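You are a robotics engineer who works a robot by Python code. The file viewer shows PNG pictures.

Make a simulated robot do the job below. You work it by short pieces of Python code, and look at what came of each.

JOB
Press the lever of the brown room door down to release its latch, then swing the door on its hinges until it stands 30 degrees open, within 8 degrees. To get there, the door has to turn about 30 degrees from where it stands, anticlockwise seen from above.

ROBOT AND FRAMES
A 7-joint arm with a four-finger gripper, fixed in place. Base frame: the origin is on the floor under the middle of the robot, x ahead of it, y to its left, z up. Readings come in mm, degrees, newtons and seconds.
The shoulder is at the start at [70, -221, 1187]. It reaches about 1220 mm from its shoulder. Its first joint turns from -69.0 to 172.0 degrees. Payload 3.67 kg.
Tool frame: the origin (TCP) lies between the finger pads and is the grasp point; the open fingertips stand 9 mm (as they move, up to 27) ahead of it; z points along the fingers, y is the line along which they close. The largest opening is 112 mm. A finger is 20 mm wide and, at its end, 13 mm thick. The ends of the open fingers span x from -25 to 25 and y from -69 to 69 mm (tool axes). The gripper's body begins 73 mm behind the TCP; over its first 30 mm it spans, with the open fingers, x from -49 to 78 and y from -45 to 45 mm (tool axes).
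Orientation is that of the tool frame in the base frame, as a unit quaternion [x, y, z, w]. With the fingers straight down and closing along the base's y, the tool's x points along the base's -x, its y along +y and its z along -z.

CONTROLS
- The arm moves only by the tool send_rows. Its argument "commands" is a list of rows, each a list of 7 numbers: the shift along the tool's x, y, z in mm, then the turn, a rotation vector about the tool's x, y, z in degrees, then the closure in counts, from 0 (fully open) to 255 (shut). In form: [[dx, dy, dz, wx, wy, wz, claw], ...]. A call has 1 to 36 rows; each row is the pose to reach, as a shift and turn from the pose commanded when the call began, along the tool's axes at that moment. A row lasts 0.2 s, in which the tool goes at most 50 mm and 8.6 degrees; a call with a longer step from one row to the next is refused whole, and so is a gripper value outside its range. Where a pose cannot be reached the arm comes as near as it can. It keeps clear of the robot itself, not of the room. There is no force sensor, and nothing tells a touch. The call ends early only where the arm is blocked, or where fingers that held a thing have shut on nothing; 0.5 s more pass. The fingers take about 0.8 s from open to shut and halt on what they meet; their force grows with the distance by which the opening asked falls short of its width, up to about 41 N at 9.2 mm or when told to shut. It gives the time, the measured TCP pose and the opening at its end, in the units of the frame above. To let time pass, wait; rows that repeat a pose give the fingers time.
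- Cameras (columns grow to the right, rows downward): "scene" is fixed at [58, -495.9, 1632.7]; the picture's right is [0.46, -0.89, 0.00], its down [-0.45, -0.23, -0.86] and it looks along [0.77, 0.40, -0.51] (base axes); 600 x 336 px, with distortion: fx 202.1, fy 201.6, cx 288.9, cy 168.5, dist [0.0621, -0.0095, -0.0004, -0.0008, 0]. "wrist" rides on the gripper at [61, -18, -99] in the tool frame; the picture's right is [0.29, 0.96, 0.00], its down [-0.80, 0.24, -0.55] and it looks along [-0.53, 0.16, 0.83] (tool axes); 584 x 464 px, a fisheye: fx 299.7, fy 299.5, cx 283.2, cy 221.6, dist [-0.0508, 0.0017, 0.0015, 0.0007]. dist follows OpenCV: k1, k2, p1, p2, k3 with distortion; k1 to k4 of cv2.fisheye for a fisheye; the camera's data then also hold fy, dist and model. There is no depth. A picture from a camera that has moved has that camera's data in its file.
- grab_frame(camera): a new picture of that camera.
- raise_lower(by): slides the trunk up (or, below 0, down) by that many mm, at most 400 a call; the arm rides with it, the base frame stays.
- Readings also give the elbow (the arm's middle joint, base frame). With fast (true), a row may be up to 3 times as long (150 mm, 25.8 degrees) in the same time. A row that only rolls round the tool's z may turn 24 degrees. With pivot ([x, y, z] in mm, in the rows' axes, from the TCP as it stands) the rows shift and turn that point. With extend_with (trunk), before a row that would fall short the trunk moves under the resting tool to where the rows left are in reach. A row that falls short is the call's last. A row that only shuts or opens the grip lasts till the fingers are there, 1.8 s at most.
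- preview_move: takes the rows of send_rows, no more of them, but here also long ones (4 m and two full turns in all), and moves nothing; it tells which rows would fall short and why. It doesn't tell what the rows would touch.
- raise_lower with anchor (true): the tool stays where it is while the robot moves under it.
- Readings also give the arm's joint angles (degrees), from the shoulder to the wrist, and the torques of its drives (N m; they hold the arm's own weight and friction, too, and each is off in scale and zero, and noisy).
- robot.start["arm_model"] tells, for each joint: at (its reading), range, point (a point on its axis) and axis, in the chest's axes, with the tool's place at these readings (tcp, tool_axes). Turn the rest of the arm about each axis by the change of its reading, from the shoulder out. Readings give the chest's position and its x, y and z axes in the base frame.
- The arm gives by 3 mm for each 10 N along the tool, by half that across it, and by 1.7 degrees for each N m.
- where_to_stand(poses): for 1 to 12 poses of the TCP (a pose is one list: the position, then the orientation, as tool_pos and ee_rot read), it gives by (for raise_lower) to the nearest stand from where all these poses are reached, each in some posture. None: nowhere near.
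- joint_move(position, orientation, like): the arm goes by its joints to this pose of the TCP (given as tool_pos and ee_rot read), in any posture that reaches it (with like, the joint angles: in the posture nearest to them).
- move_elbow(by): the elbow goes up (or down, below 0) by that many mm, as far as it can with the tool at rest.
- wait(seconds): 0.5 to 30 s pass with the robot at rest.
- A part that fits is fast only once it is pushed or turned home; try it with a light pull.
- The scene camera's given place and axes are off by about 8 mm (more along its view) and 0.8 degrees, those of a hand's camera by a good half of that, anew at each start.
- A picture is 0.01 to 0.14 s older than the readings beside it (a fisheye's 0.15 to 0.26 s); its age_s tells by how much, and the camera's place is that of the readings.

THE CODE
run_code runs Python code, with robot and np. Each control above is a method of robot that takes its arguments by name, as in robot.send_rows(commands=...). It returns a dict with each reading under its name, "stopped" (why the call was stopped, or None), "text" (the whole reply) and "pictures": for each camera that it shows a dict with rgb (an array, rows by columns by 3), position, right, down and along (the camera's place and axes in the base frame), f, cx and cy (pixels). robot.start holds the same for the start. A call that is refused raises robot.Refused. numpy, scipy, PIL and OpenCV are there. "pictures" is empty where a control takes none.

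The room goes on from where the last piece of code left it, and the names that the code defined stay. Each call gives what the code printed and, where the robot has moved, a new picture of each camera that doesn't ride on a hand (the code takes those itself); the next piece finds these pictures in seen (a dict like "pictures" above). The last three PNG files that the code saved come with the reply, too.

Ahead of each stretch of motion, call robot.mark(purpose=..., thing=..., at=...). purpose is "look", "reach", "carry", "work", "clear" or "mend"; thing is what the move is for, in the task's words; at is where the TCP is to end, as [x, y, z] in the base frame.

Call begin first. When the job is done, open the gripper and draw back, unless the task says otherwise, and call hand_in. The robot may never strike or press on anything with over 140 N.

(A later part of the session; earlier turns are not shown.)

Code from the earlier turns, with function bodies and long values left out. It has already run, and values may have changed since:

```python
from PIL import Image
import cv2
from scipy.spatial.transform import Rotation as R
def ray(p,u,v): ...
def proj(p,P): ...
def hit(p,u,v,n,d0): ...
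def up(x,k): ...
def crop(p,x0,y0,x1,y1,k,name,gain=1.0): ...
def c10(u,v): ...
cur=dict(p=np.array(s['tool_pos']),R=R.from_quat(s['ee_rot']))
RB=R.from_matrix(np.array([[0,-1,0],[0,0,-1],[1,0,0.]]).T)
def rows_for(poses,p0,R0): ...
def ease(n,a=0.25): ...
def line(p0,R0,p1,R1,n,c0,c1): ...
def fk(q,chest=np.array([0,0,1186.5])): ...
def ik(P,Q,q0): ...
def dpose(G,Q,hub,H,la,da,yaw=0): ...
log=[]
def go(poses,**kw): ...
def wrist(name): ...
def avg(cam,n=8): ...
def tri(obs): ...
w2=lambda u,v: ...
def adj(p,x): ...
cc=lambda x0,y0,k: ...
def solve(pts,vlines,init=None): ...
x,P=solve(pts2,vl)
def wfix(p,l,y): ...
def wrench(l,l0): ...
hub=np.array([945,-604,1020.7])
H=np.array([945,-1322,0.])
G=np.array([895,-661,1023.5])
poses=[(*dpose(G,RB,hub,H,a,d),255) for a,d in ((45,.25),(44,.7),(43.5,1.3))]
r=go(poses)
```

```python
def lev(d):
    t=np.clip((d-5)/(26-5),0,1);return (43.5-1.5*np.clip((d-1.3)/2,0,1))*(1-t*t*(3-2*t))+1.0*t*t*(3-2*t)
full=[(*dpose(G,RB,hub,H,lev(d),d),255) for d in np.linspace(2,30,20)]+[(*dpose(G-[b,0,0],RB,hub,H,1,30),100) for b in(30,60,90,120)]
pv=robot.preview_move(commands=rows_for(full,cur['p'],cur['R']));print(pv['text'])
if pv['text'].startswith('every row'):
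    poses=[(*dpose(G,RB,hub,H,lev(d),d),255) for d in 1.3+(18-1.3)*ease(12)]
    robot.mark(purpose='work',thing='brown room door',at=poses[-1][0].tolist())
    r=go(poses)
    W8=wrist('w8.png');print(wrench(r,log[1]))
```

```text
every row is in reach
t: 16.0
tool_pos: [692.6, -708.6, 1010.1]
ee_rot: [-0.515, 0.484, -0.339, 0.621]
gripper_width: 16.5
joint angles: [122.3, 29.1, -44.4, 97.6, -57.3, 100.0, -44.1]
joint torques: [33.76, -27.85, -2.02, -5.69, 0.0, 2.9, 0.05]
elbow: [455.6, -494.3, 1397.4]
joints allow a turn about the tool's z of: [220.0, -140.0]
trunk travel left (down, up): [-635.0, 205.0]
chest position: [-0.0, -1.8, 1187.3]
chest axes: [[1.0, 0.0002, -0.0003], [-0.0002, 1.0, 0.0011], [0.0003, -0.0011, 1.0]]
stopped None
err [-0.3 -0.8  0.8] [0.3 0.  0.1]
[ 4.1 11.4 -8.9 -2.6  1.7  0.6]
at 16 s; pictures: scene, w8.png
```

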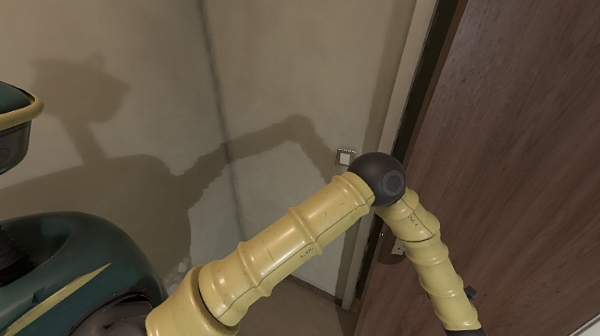

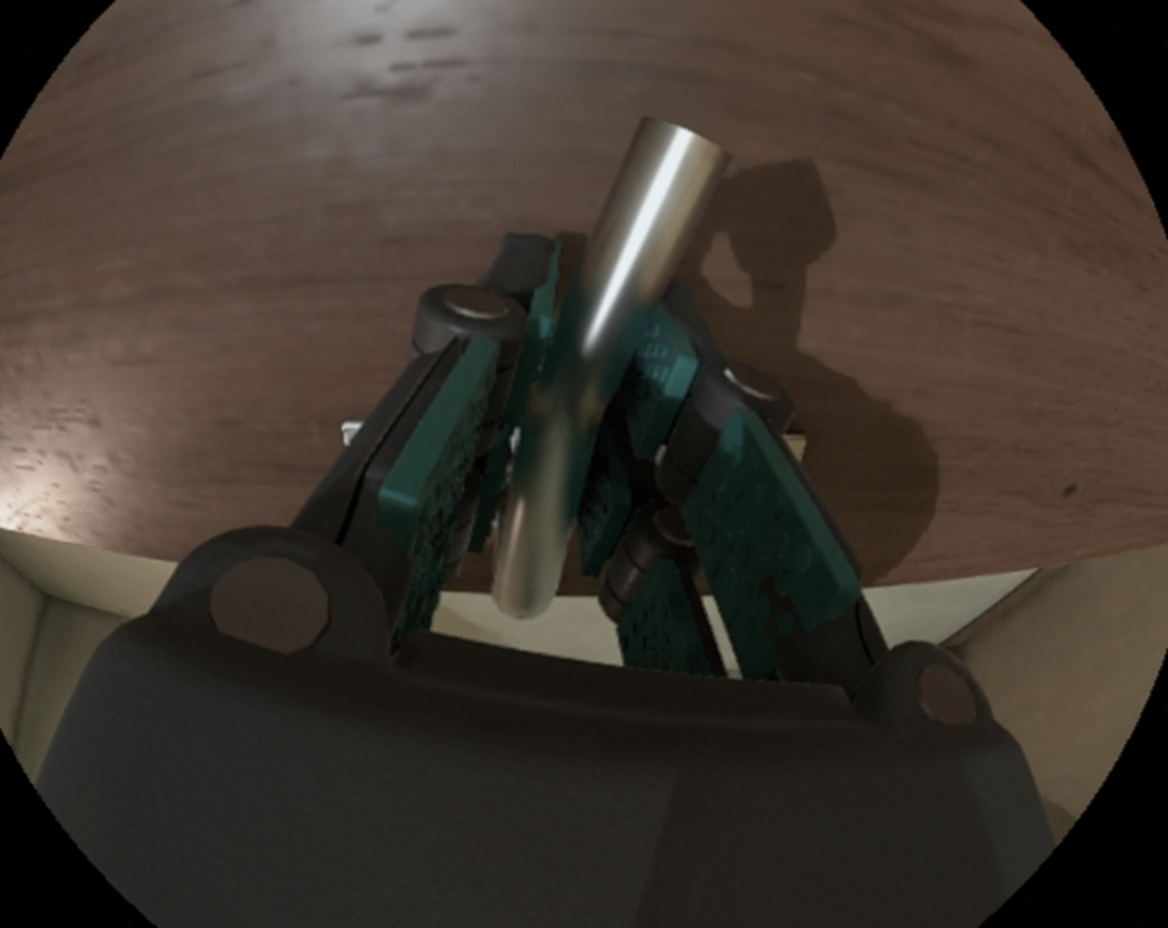

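```python
l0=lev(18)
poses=[(*dpose(G,RB,hub,H,l0+(1.5-l0)*e,18+12*e),255) for e in ease(10,0.33)]
pv=robot.preview_move(commands=rows_for(poses+full[-4:],cur['p'],cur['R']));print(pv['text'])
if pv['text'].startswith('every row'):
    robot.mark(purpose='work',thing='brown room door',at=poses[-1][0].tolist())
    r=go(poses)
    W9=wrist('w9.png');print(wrench(r,log[1]))
```

```text
every row is in reach
t: 18.4
tool_pos: [570.7, -775.9, 1021.9]
ee_rot: [-0.608, 0.362, -0.339, 0.62]
gripper_width: 17.3
joint angles: [139.8, 46.8, -49.2, 92.7, -89.9, 97.7, -59.4]
joint torques: [24.09, -46.72, 1.72, -8.79, 1.58, 2.08, -0.23]
elbow: [305.0, -619.6, 1429.3]
joints allow a turn about the tool's z of: [230.0, -110.0]
trunk travel left (down, up): [-635.0, 205.0]
chest position: [1.2, -12.4, 1187.6]
chest axes: [[1.0, 0.0002, -0.0001], [-0.0002, 1.0, 0.0095], [0.0001, -0.0095, 1.0]]
stopped None
err [-0.5 -1.3 -0.1] [0.5 0.4 0.6]
[31.  18.8 -2.  -7.1 11.6  2.5]
at 18 s; pictures: scene, w9.png
```

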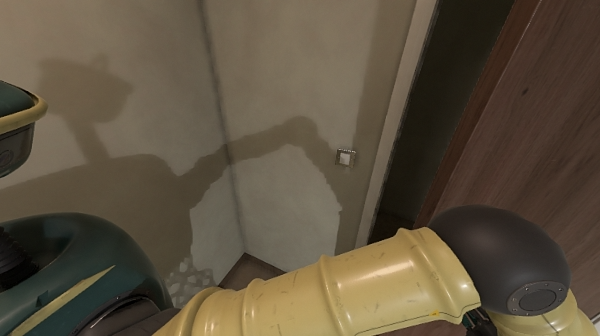

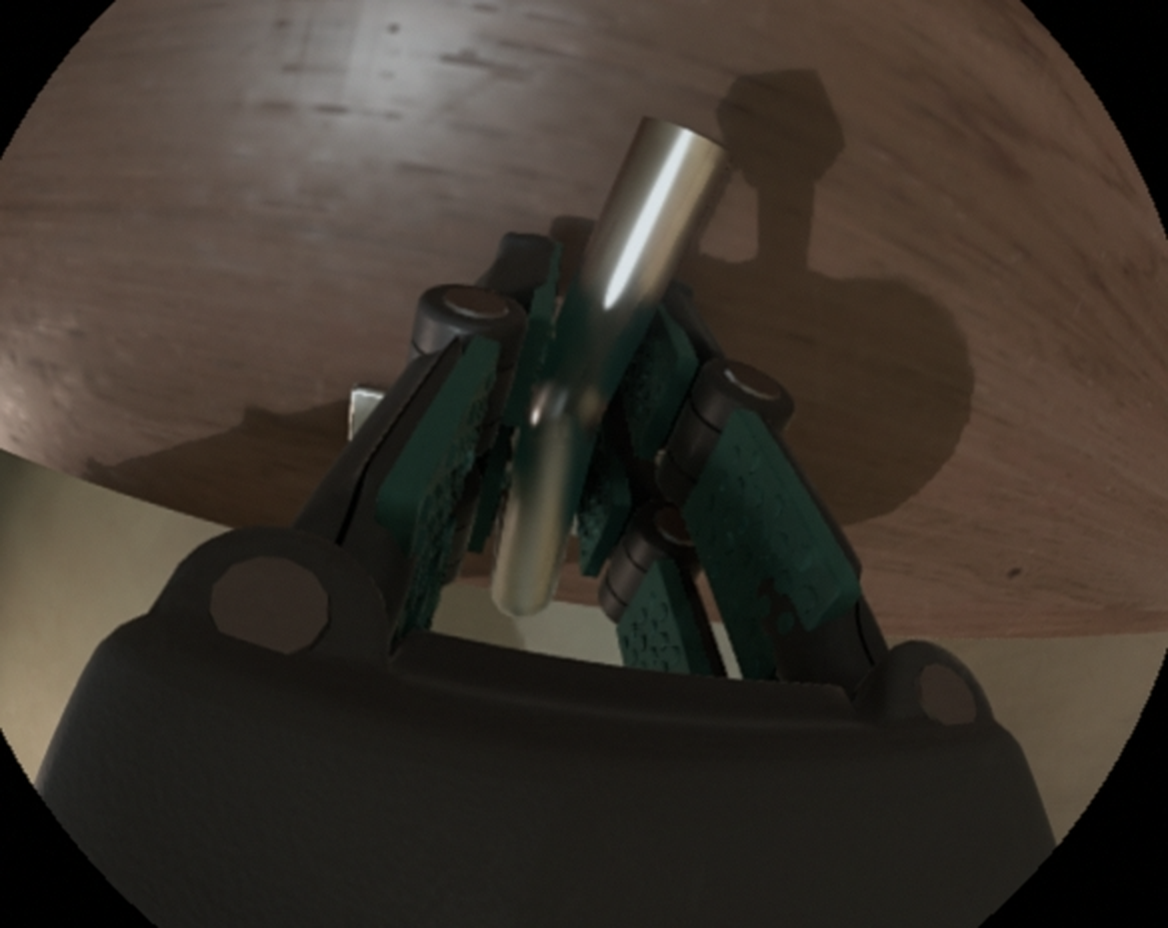

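```python
import time
Sa=robot.grab_frame(camera='scene')['pictures']['scene']
Wb=wrist('w10.png');print(Wb['position'],W9['position'])
Image.fromarray(np.vstack([Sa['rgb'],np.clip(np.abs(Sa['rgb'].astype(int)-seen['scene']['rgb'])*4,0,255).astype(np.uint8)])).resize((1200,1344),Image.LANCZOS).save('s.png')
def door_angle(p):
    c=adj(p,x[:6]);g=cv2.GaussianBlur(p['rgb'][:,:,0].astype(np.float32),(0,0),0.8)
    from scipy.ndimage import map_coordinates
    A=np.arange(15,45,.1);val=[]
    for a in A:
        uv=np.array([proj(c,H+R.from_euler('z',a,degrees=True).apply([5,783,z])) for z in np.linspace(1380,1650,20)])
        val.append(map_coordinates(g,uv[:,::-1].T,order=1,mode='nearest').mean())
    d=np.gradient(val);pk=[i for i in range(1,len(A)-1) if d[i]>d[i-1] and d[i]>=d[i+1]]
    return [(round(A[i],1),round(float(d[i]),1)) for i in sorted(pk,key=lambda i:-d[i])[:3]]
print(door_angle(Sa))
```

```text
[ 516.5 -880.1 1039. ] [ 516.5 -880.1 1039. ]
[(np.float64(30.0), 6.2), (np.float64(27.1), 2.5), (np.float64(27.6), 1.0)]
at 18 s; pictures: w10.png, s.png
```

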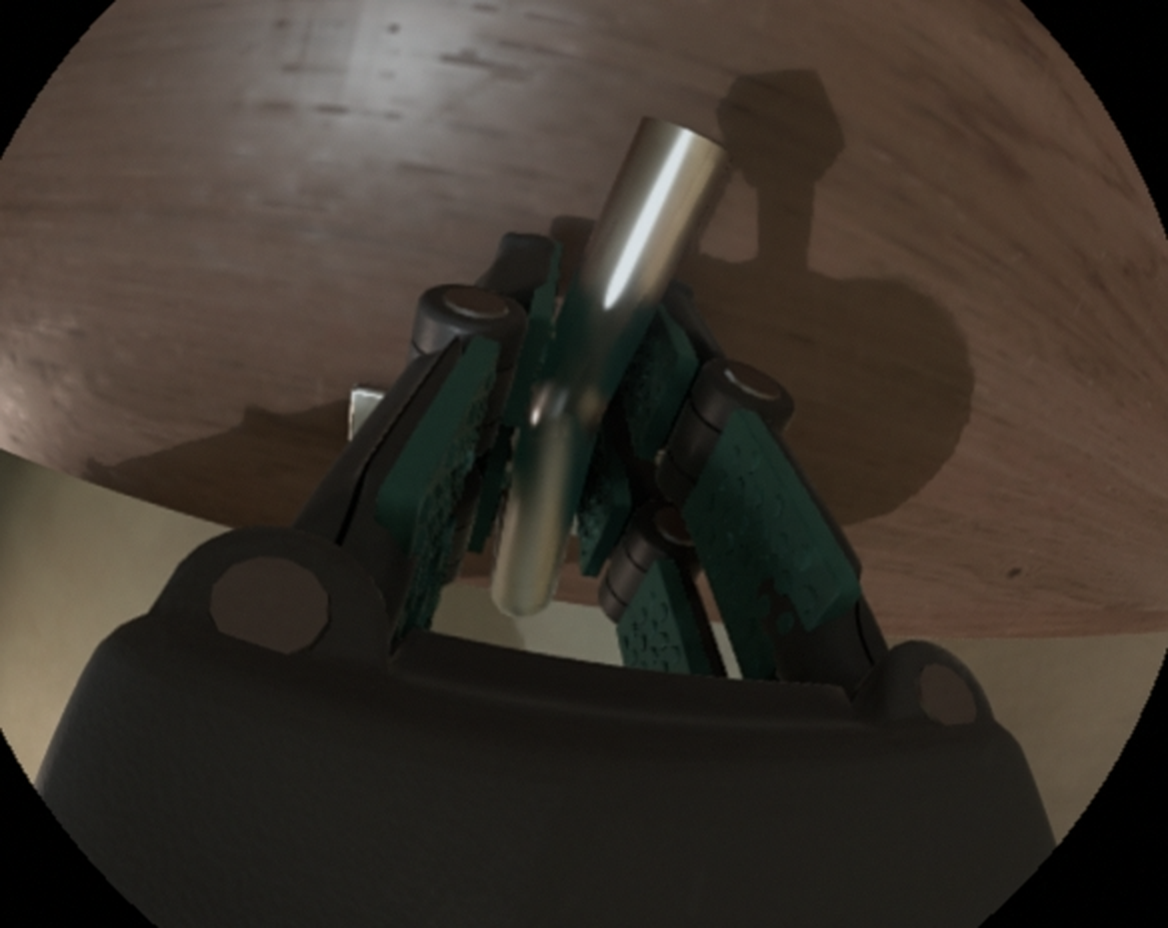

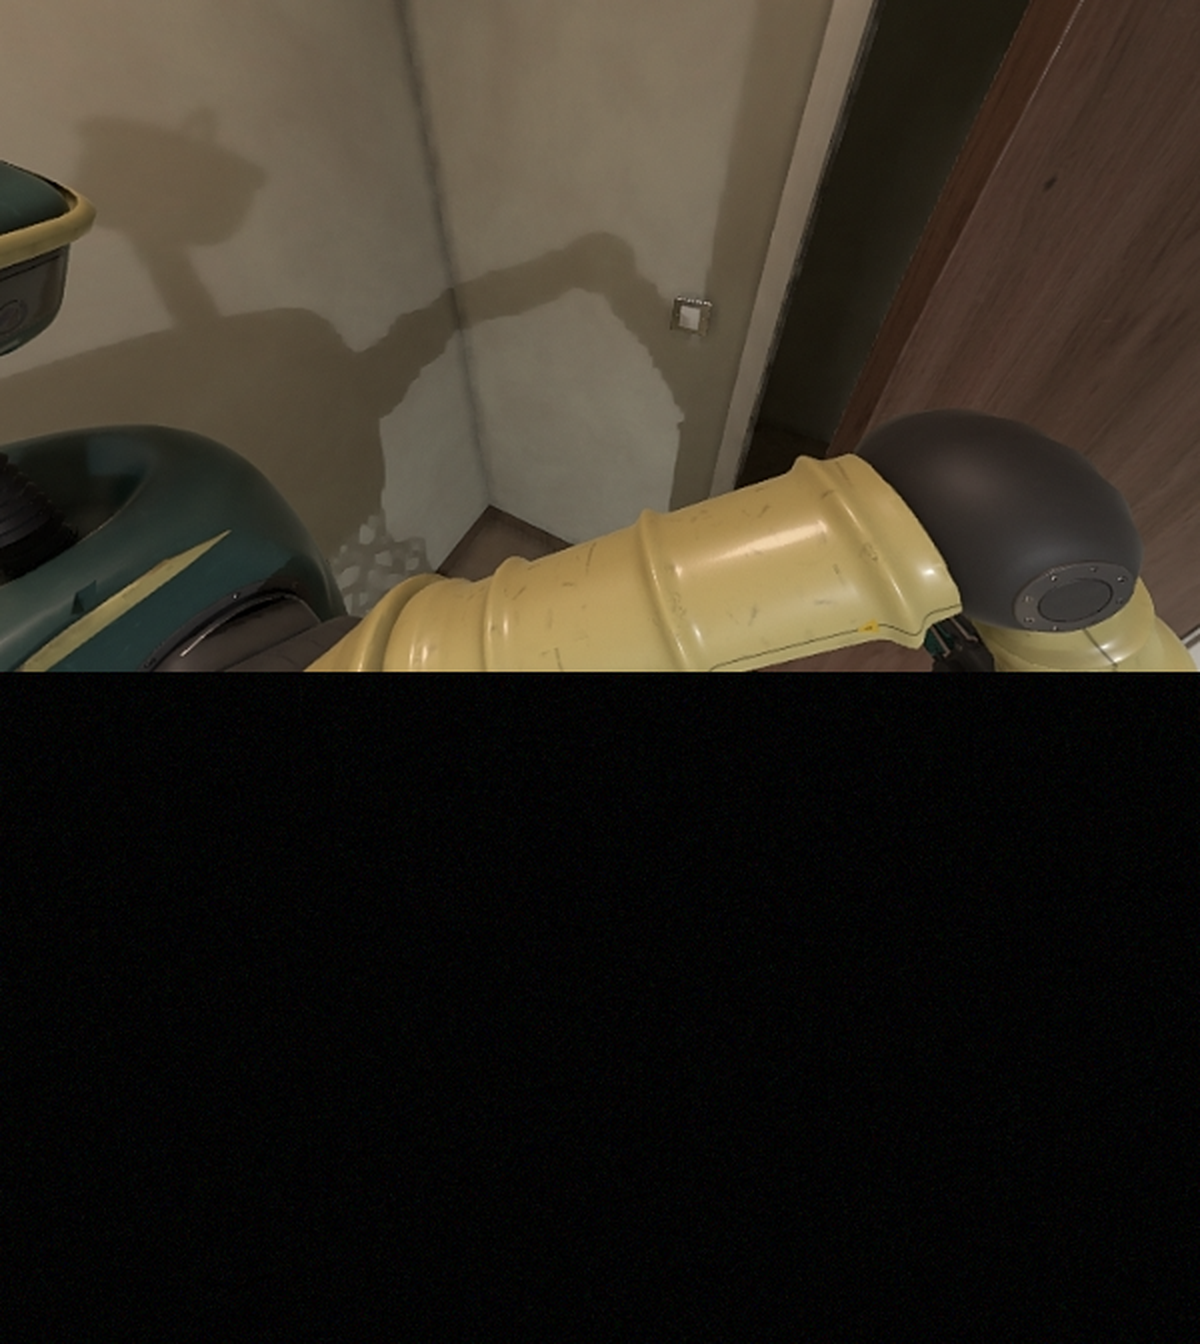

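```python
P1=cur['p']+cur['R'].apply([0,0,-140])
poses=[(cur['p'],cur['R'],140)]+line(cur['p'],cur['R'],P1,cur['R'],7,140,0)
pv=robot.preview_move(commands=rows_for(poses,cur['p'],cur['R']));print(pv['text'])
if pv['text'].startswith('every row'):
    robot.mark(purpose='clear',thing='lever of the brown room door',at=P1.tolist())
    r=go(poses)
    W11=wrist('w11.png')
    print(door_angle(robot.grab_frame(camera='scene')['pictures']['scene']))
```

```text
every row is in reach
t: 21.7
tool_pos: [451.4, -840.6, 1025.2]
ee_rot: [-0.608, 0.362, -0.345, 0.616]
gripper_width: 111.5
joint angles: [147.4, 50.5, -63.0, 92.9, -96.4, 104.9, -61.7]
joint torques: [15.46, -52.47, 1.4, -7.79, 0.52, 2.37, 0.03]
elbow: [246.7, -641.7, 1434.9]
joints allow a turn about the tool's z of: [230.0, -110.0]
trunk travel left (down, up): [-635.0, 205.0]
chest position: [0.1, -28.7, 1188.3]
chest axes: [[1.0, 0.0, -0.0002], [0.0, 0.9997, 0.0247], [0.0002, -0.0247, 0.9997]]
stopped None
err [1.4 4.  3.2] [-0.   0.1 -0. ]
[(np.float64(30.0), 6.2), (np.float64(27.1), 2.6), (np.float64(27.6), 1.0)]
at 22 s; pictures: scene, w11.png
```

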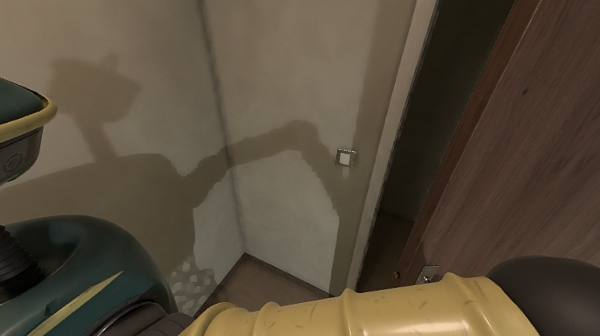

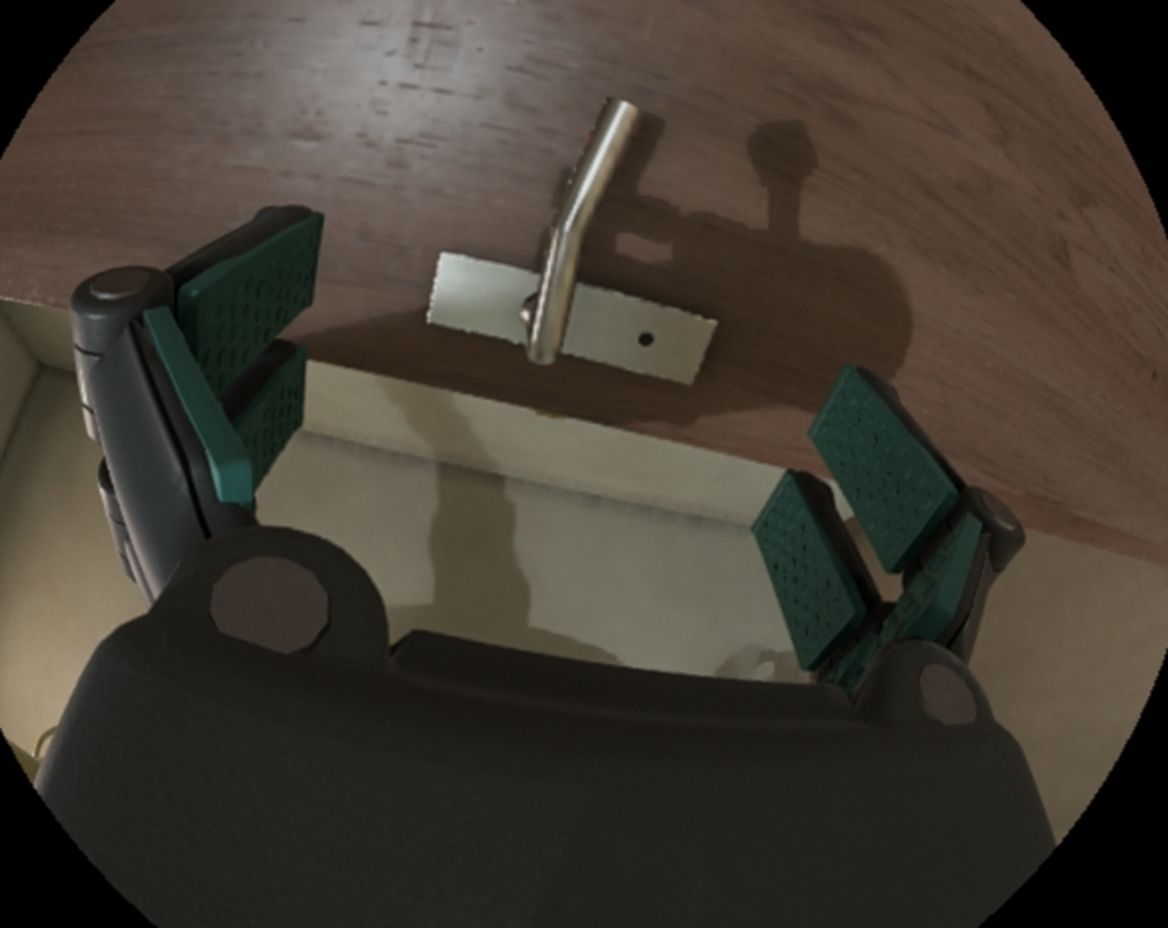

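Request:
hand_in()

```text
Handed in.
```

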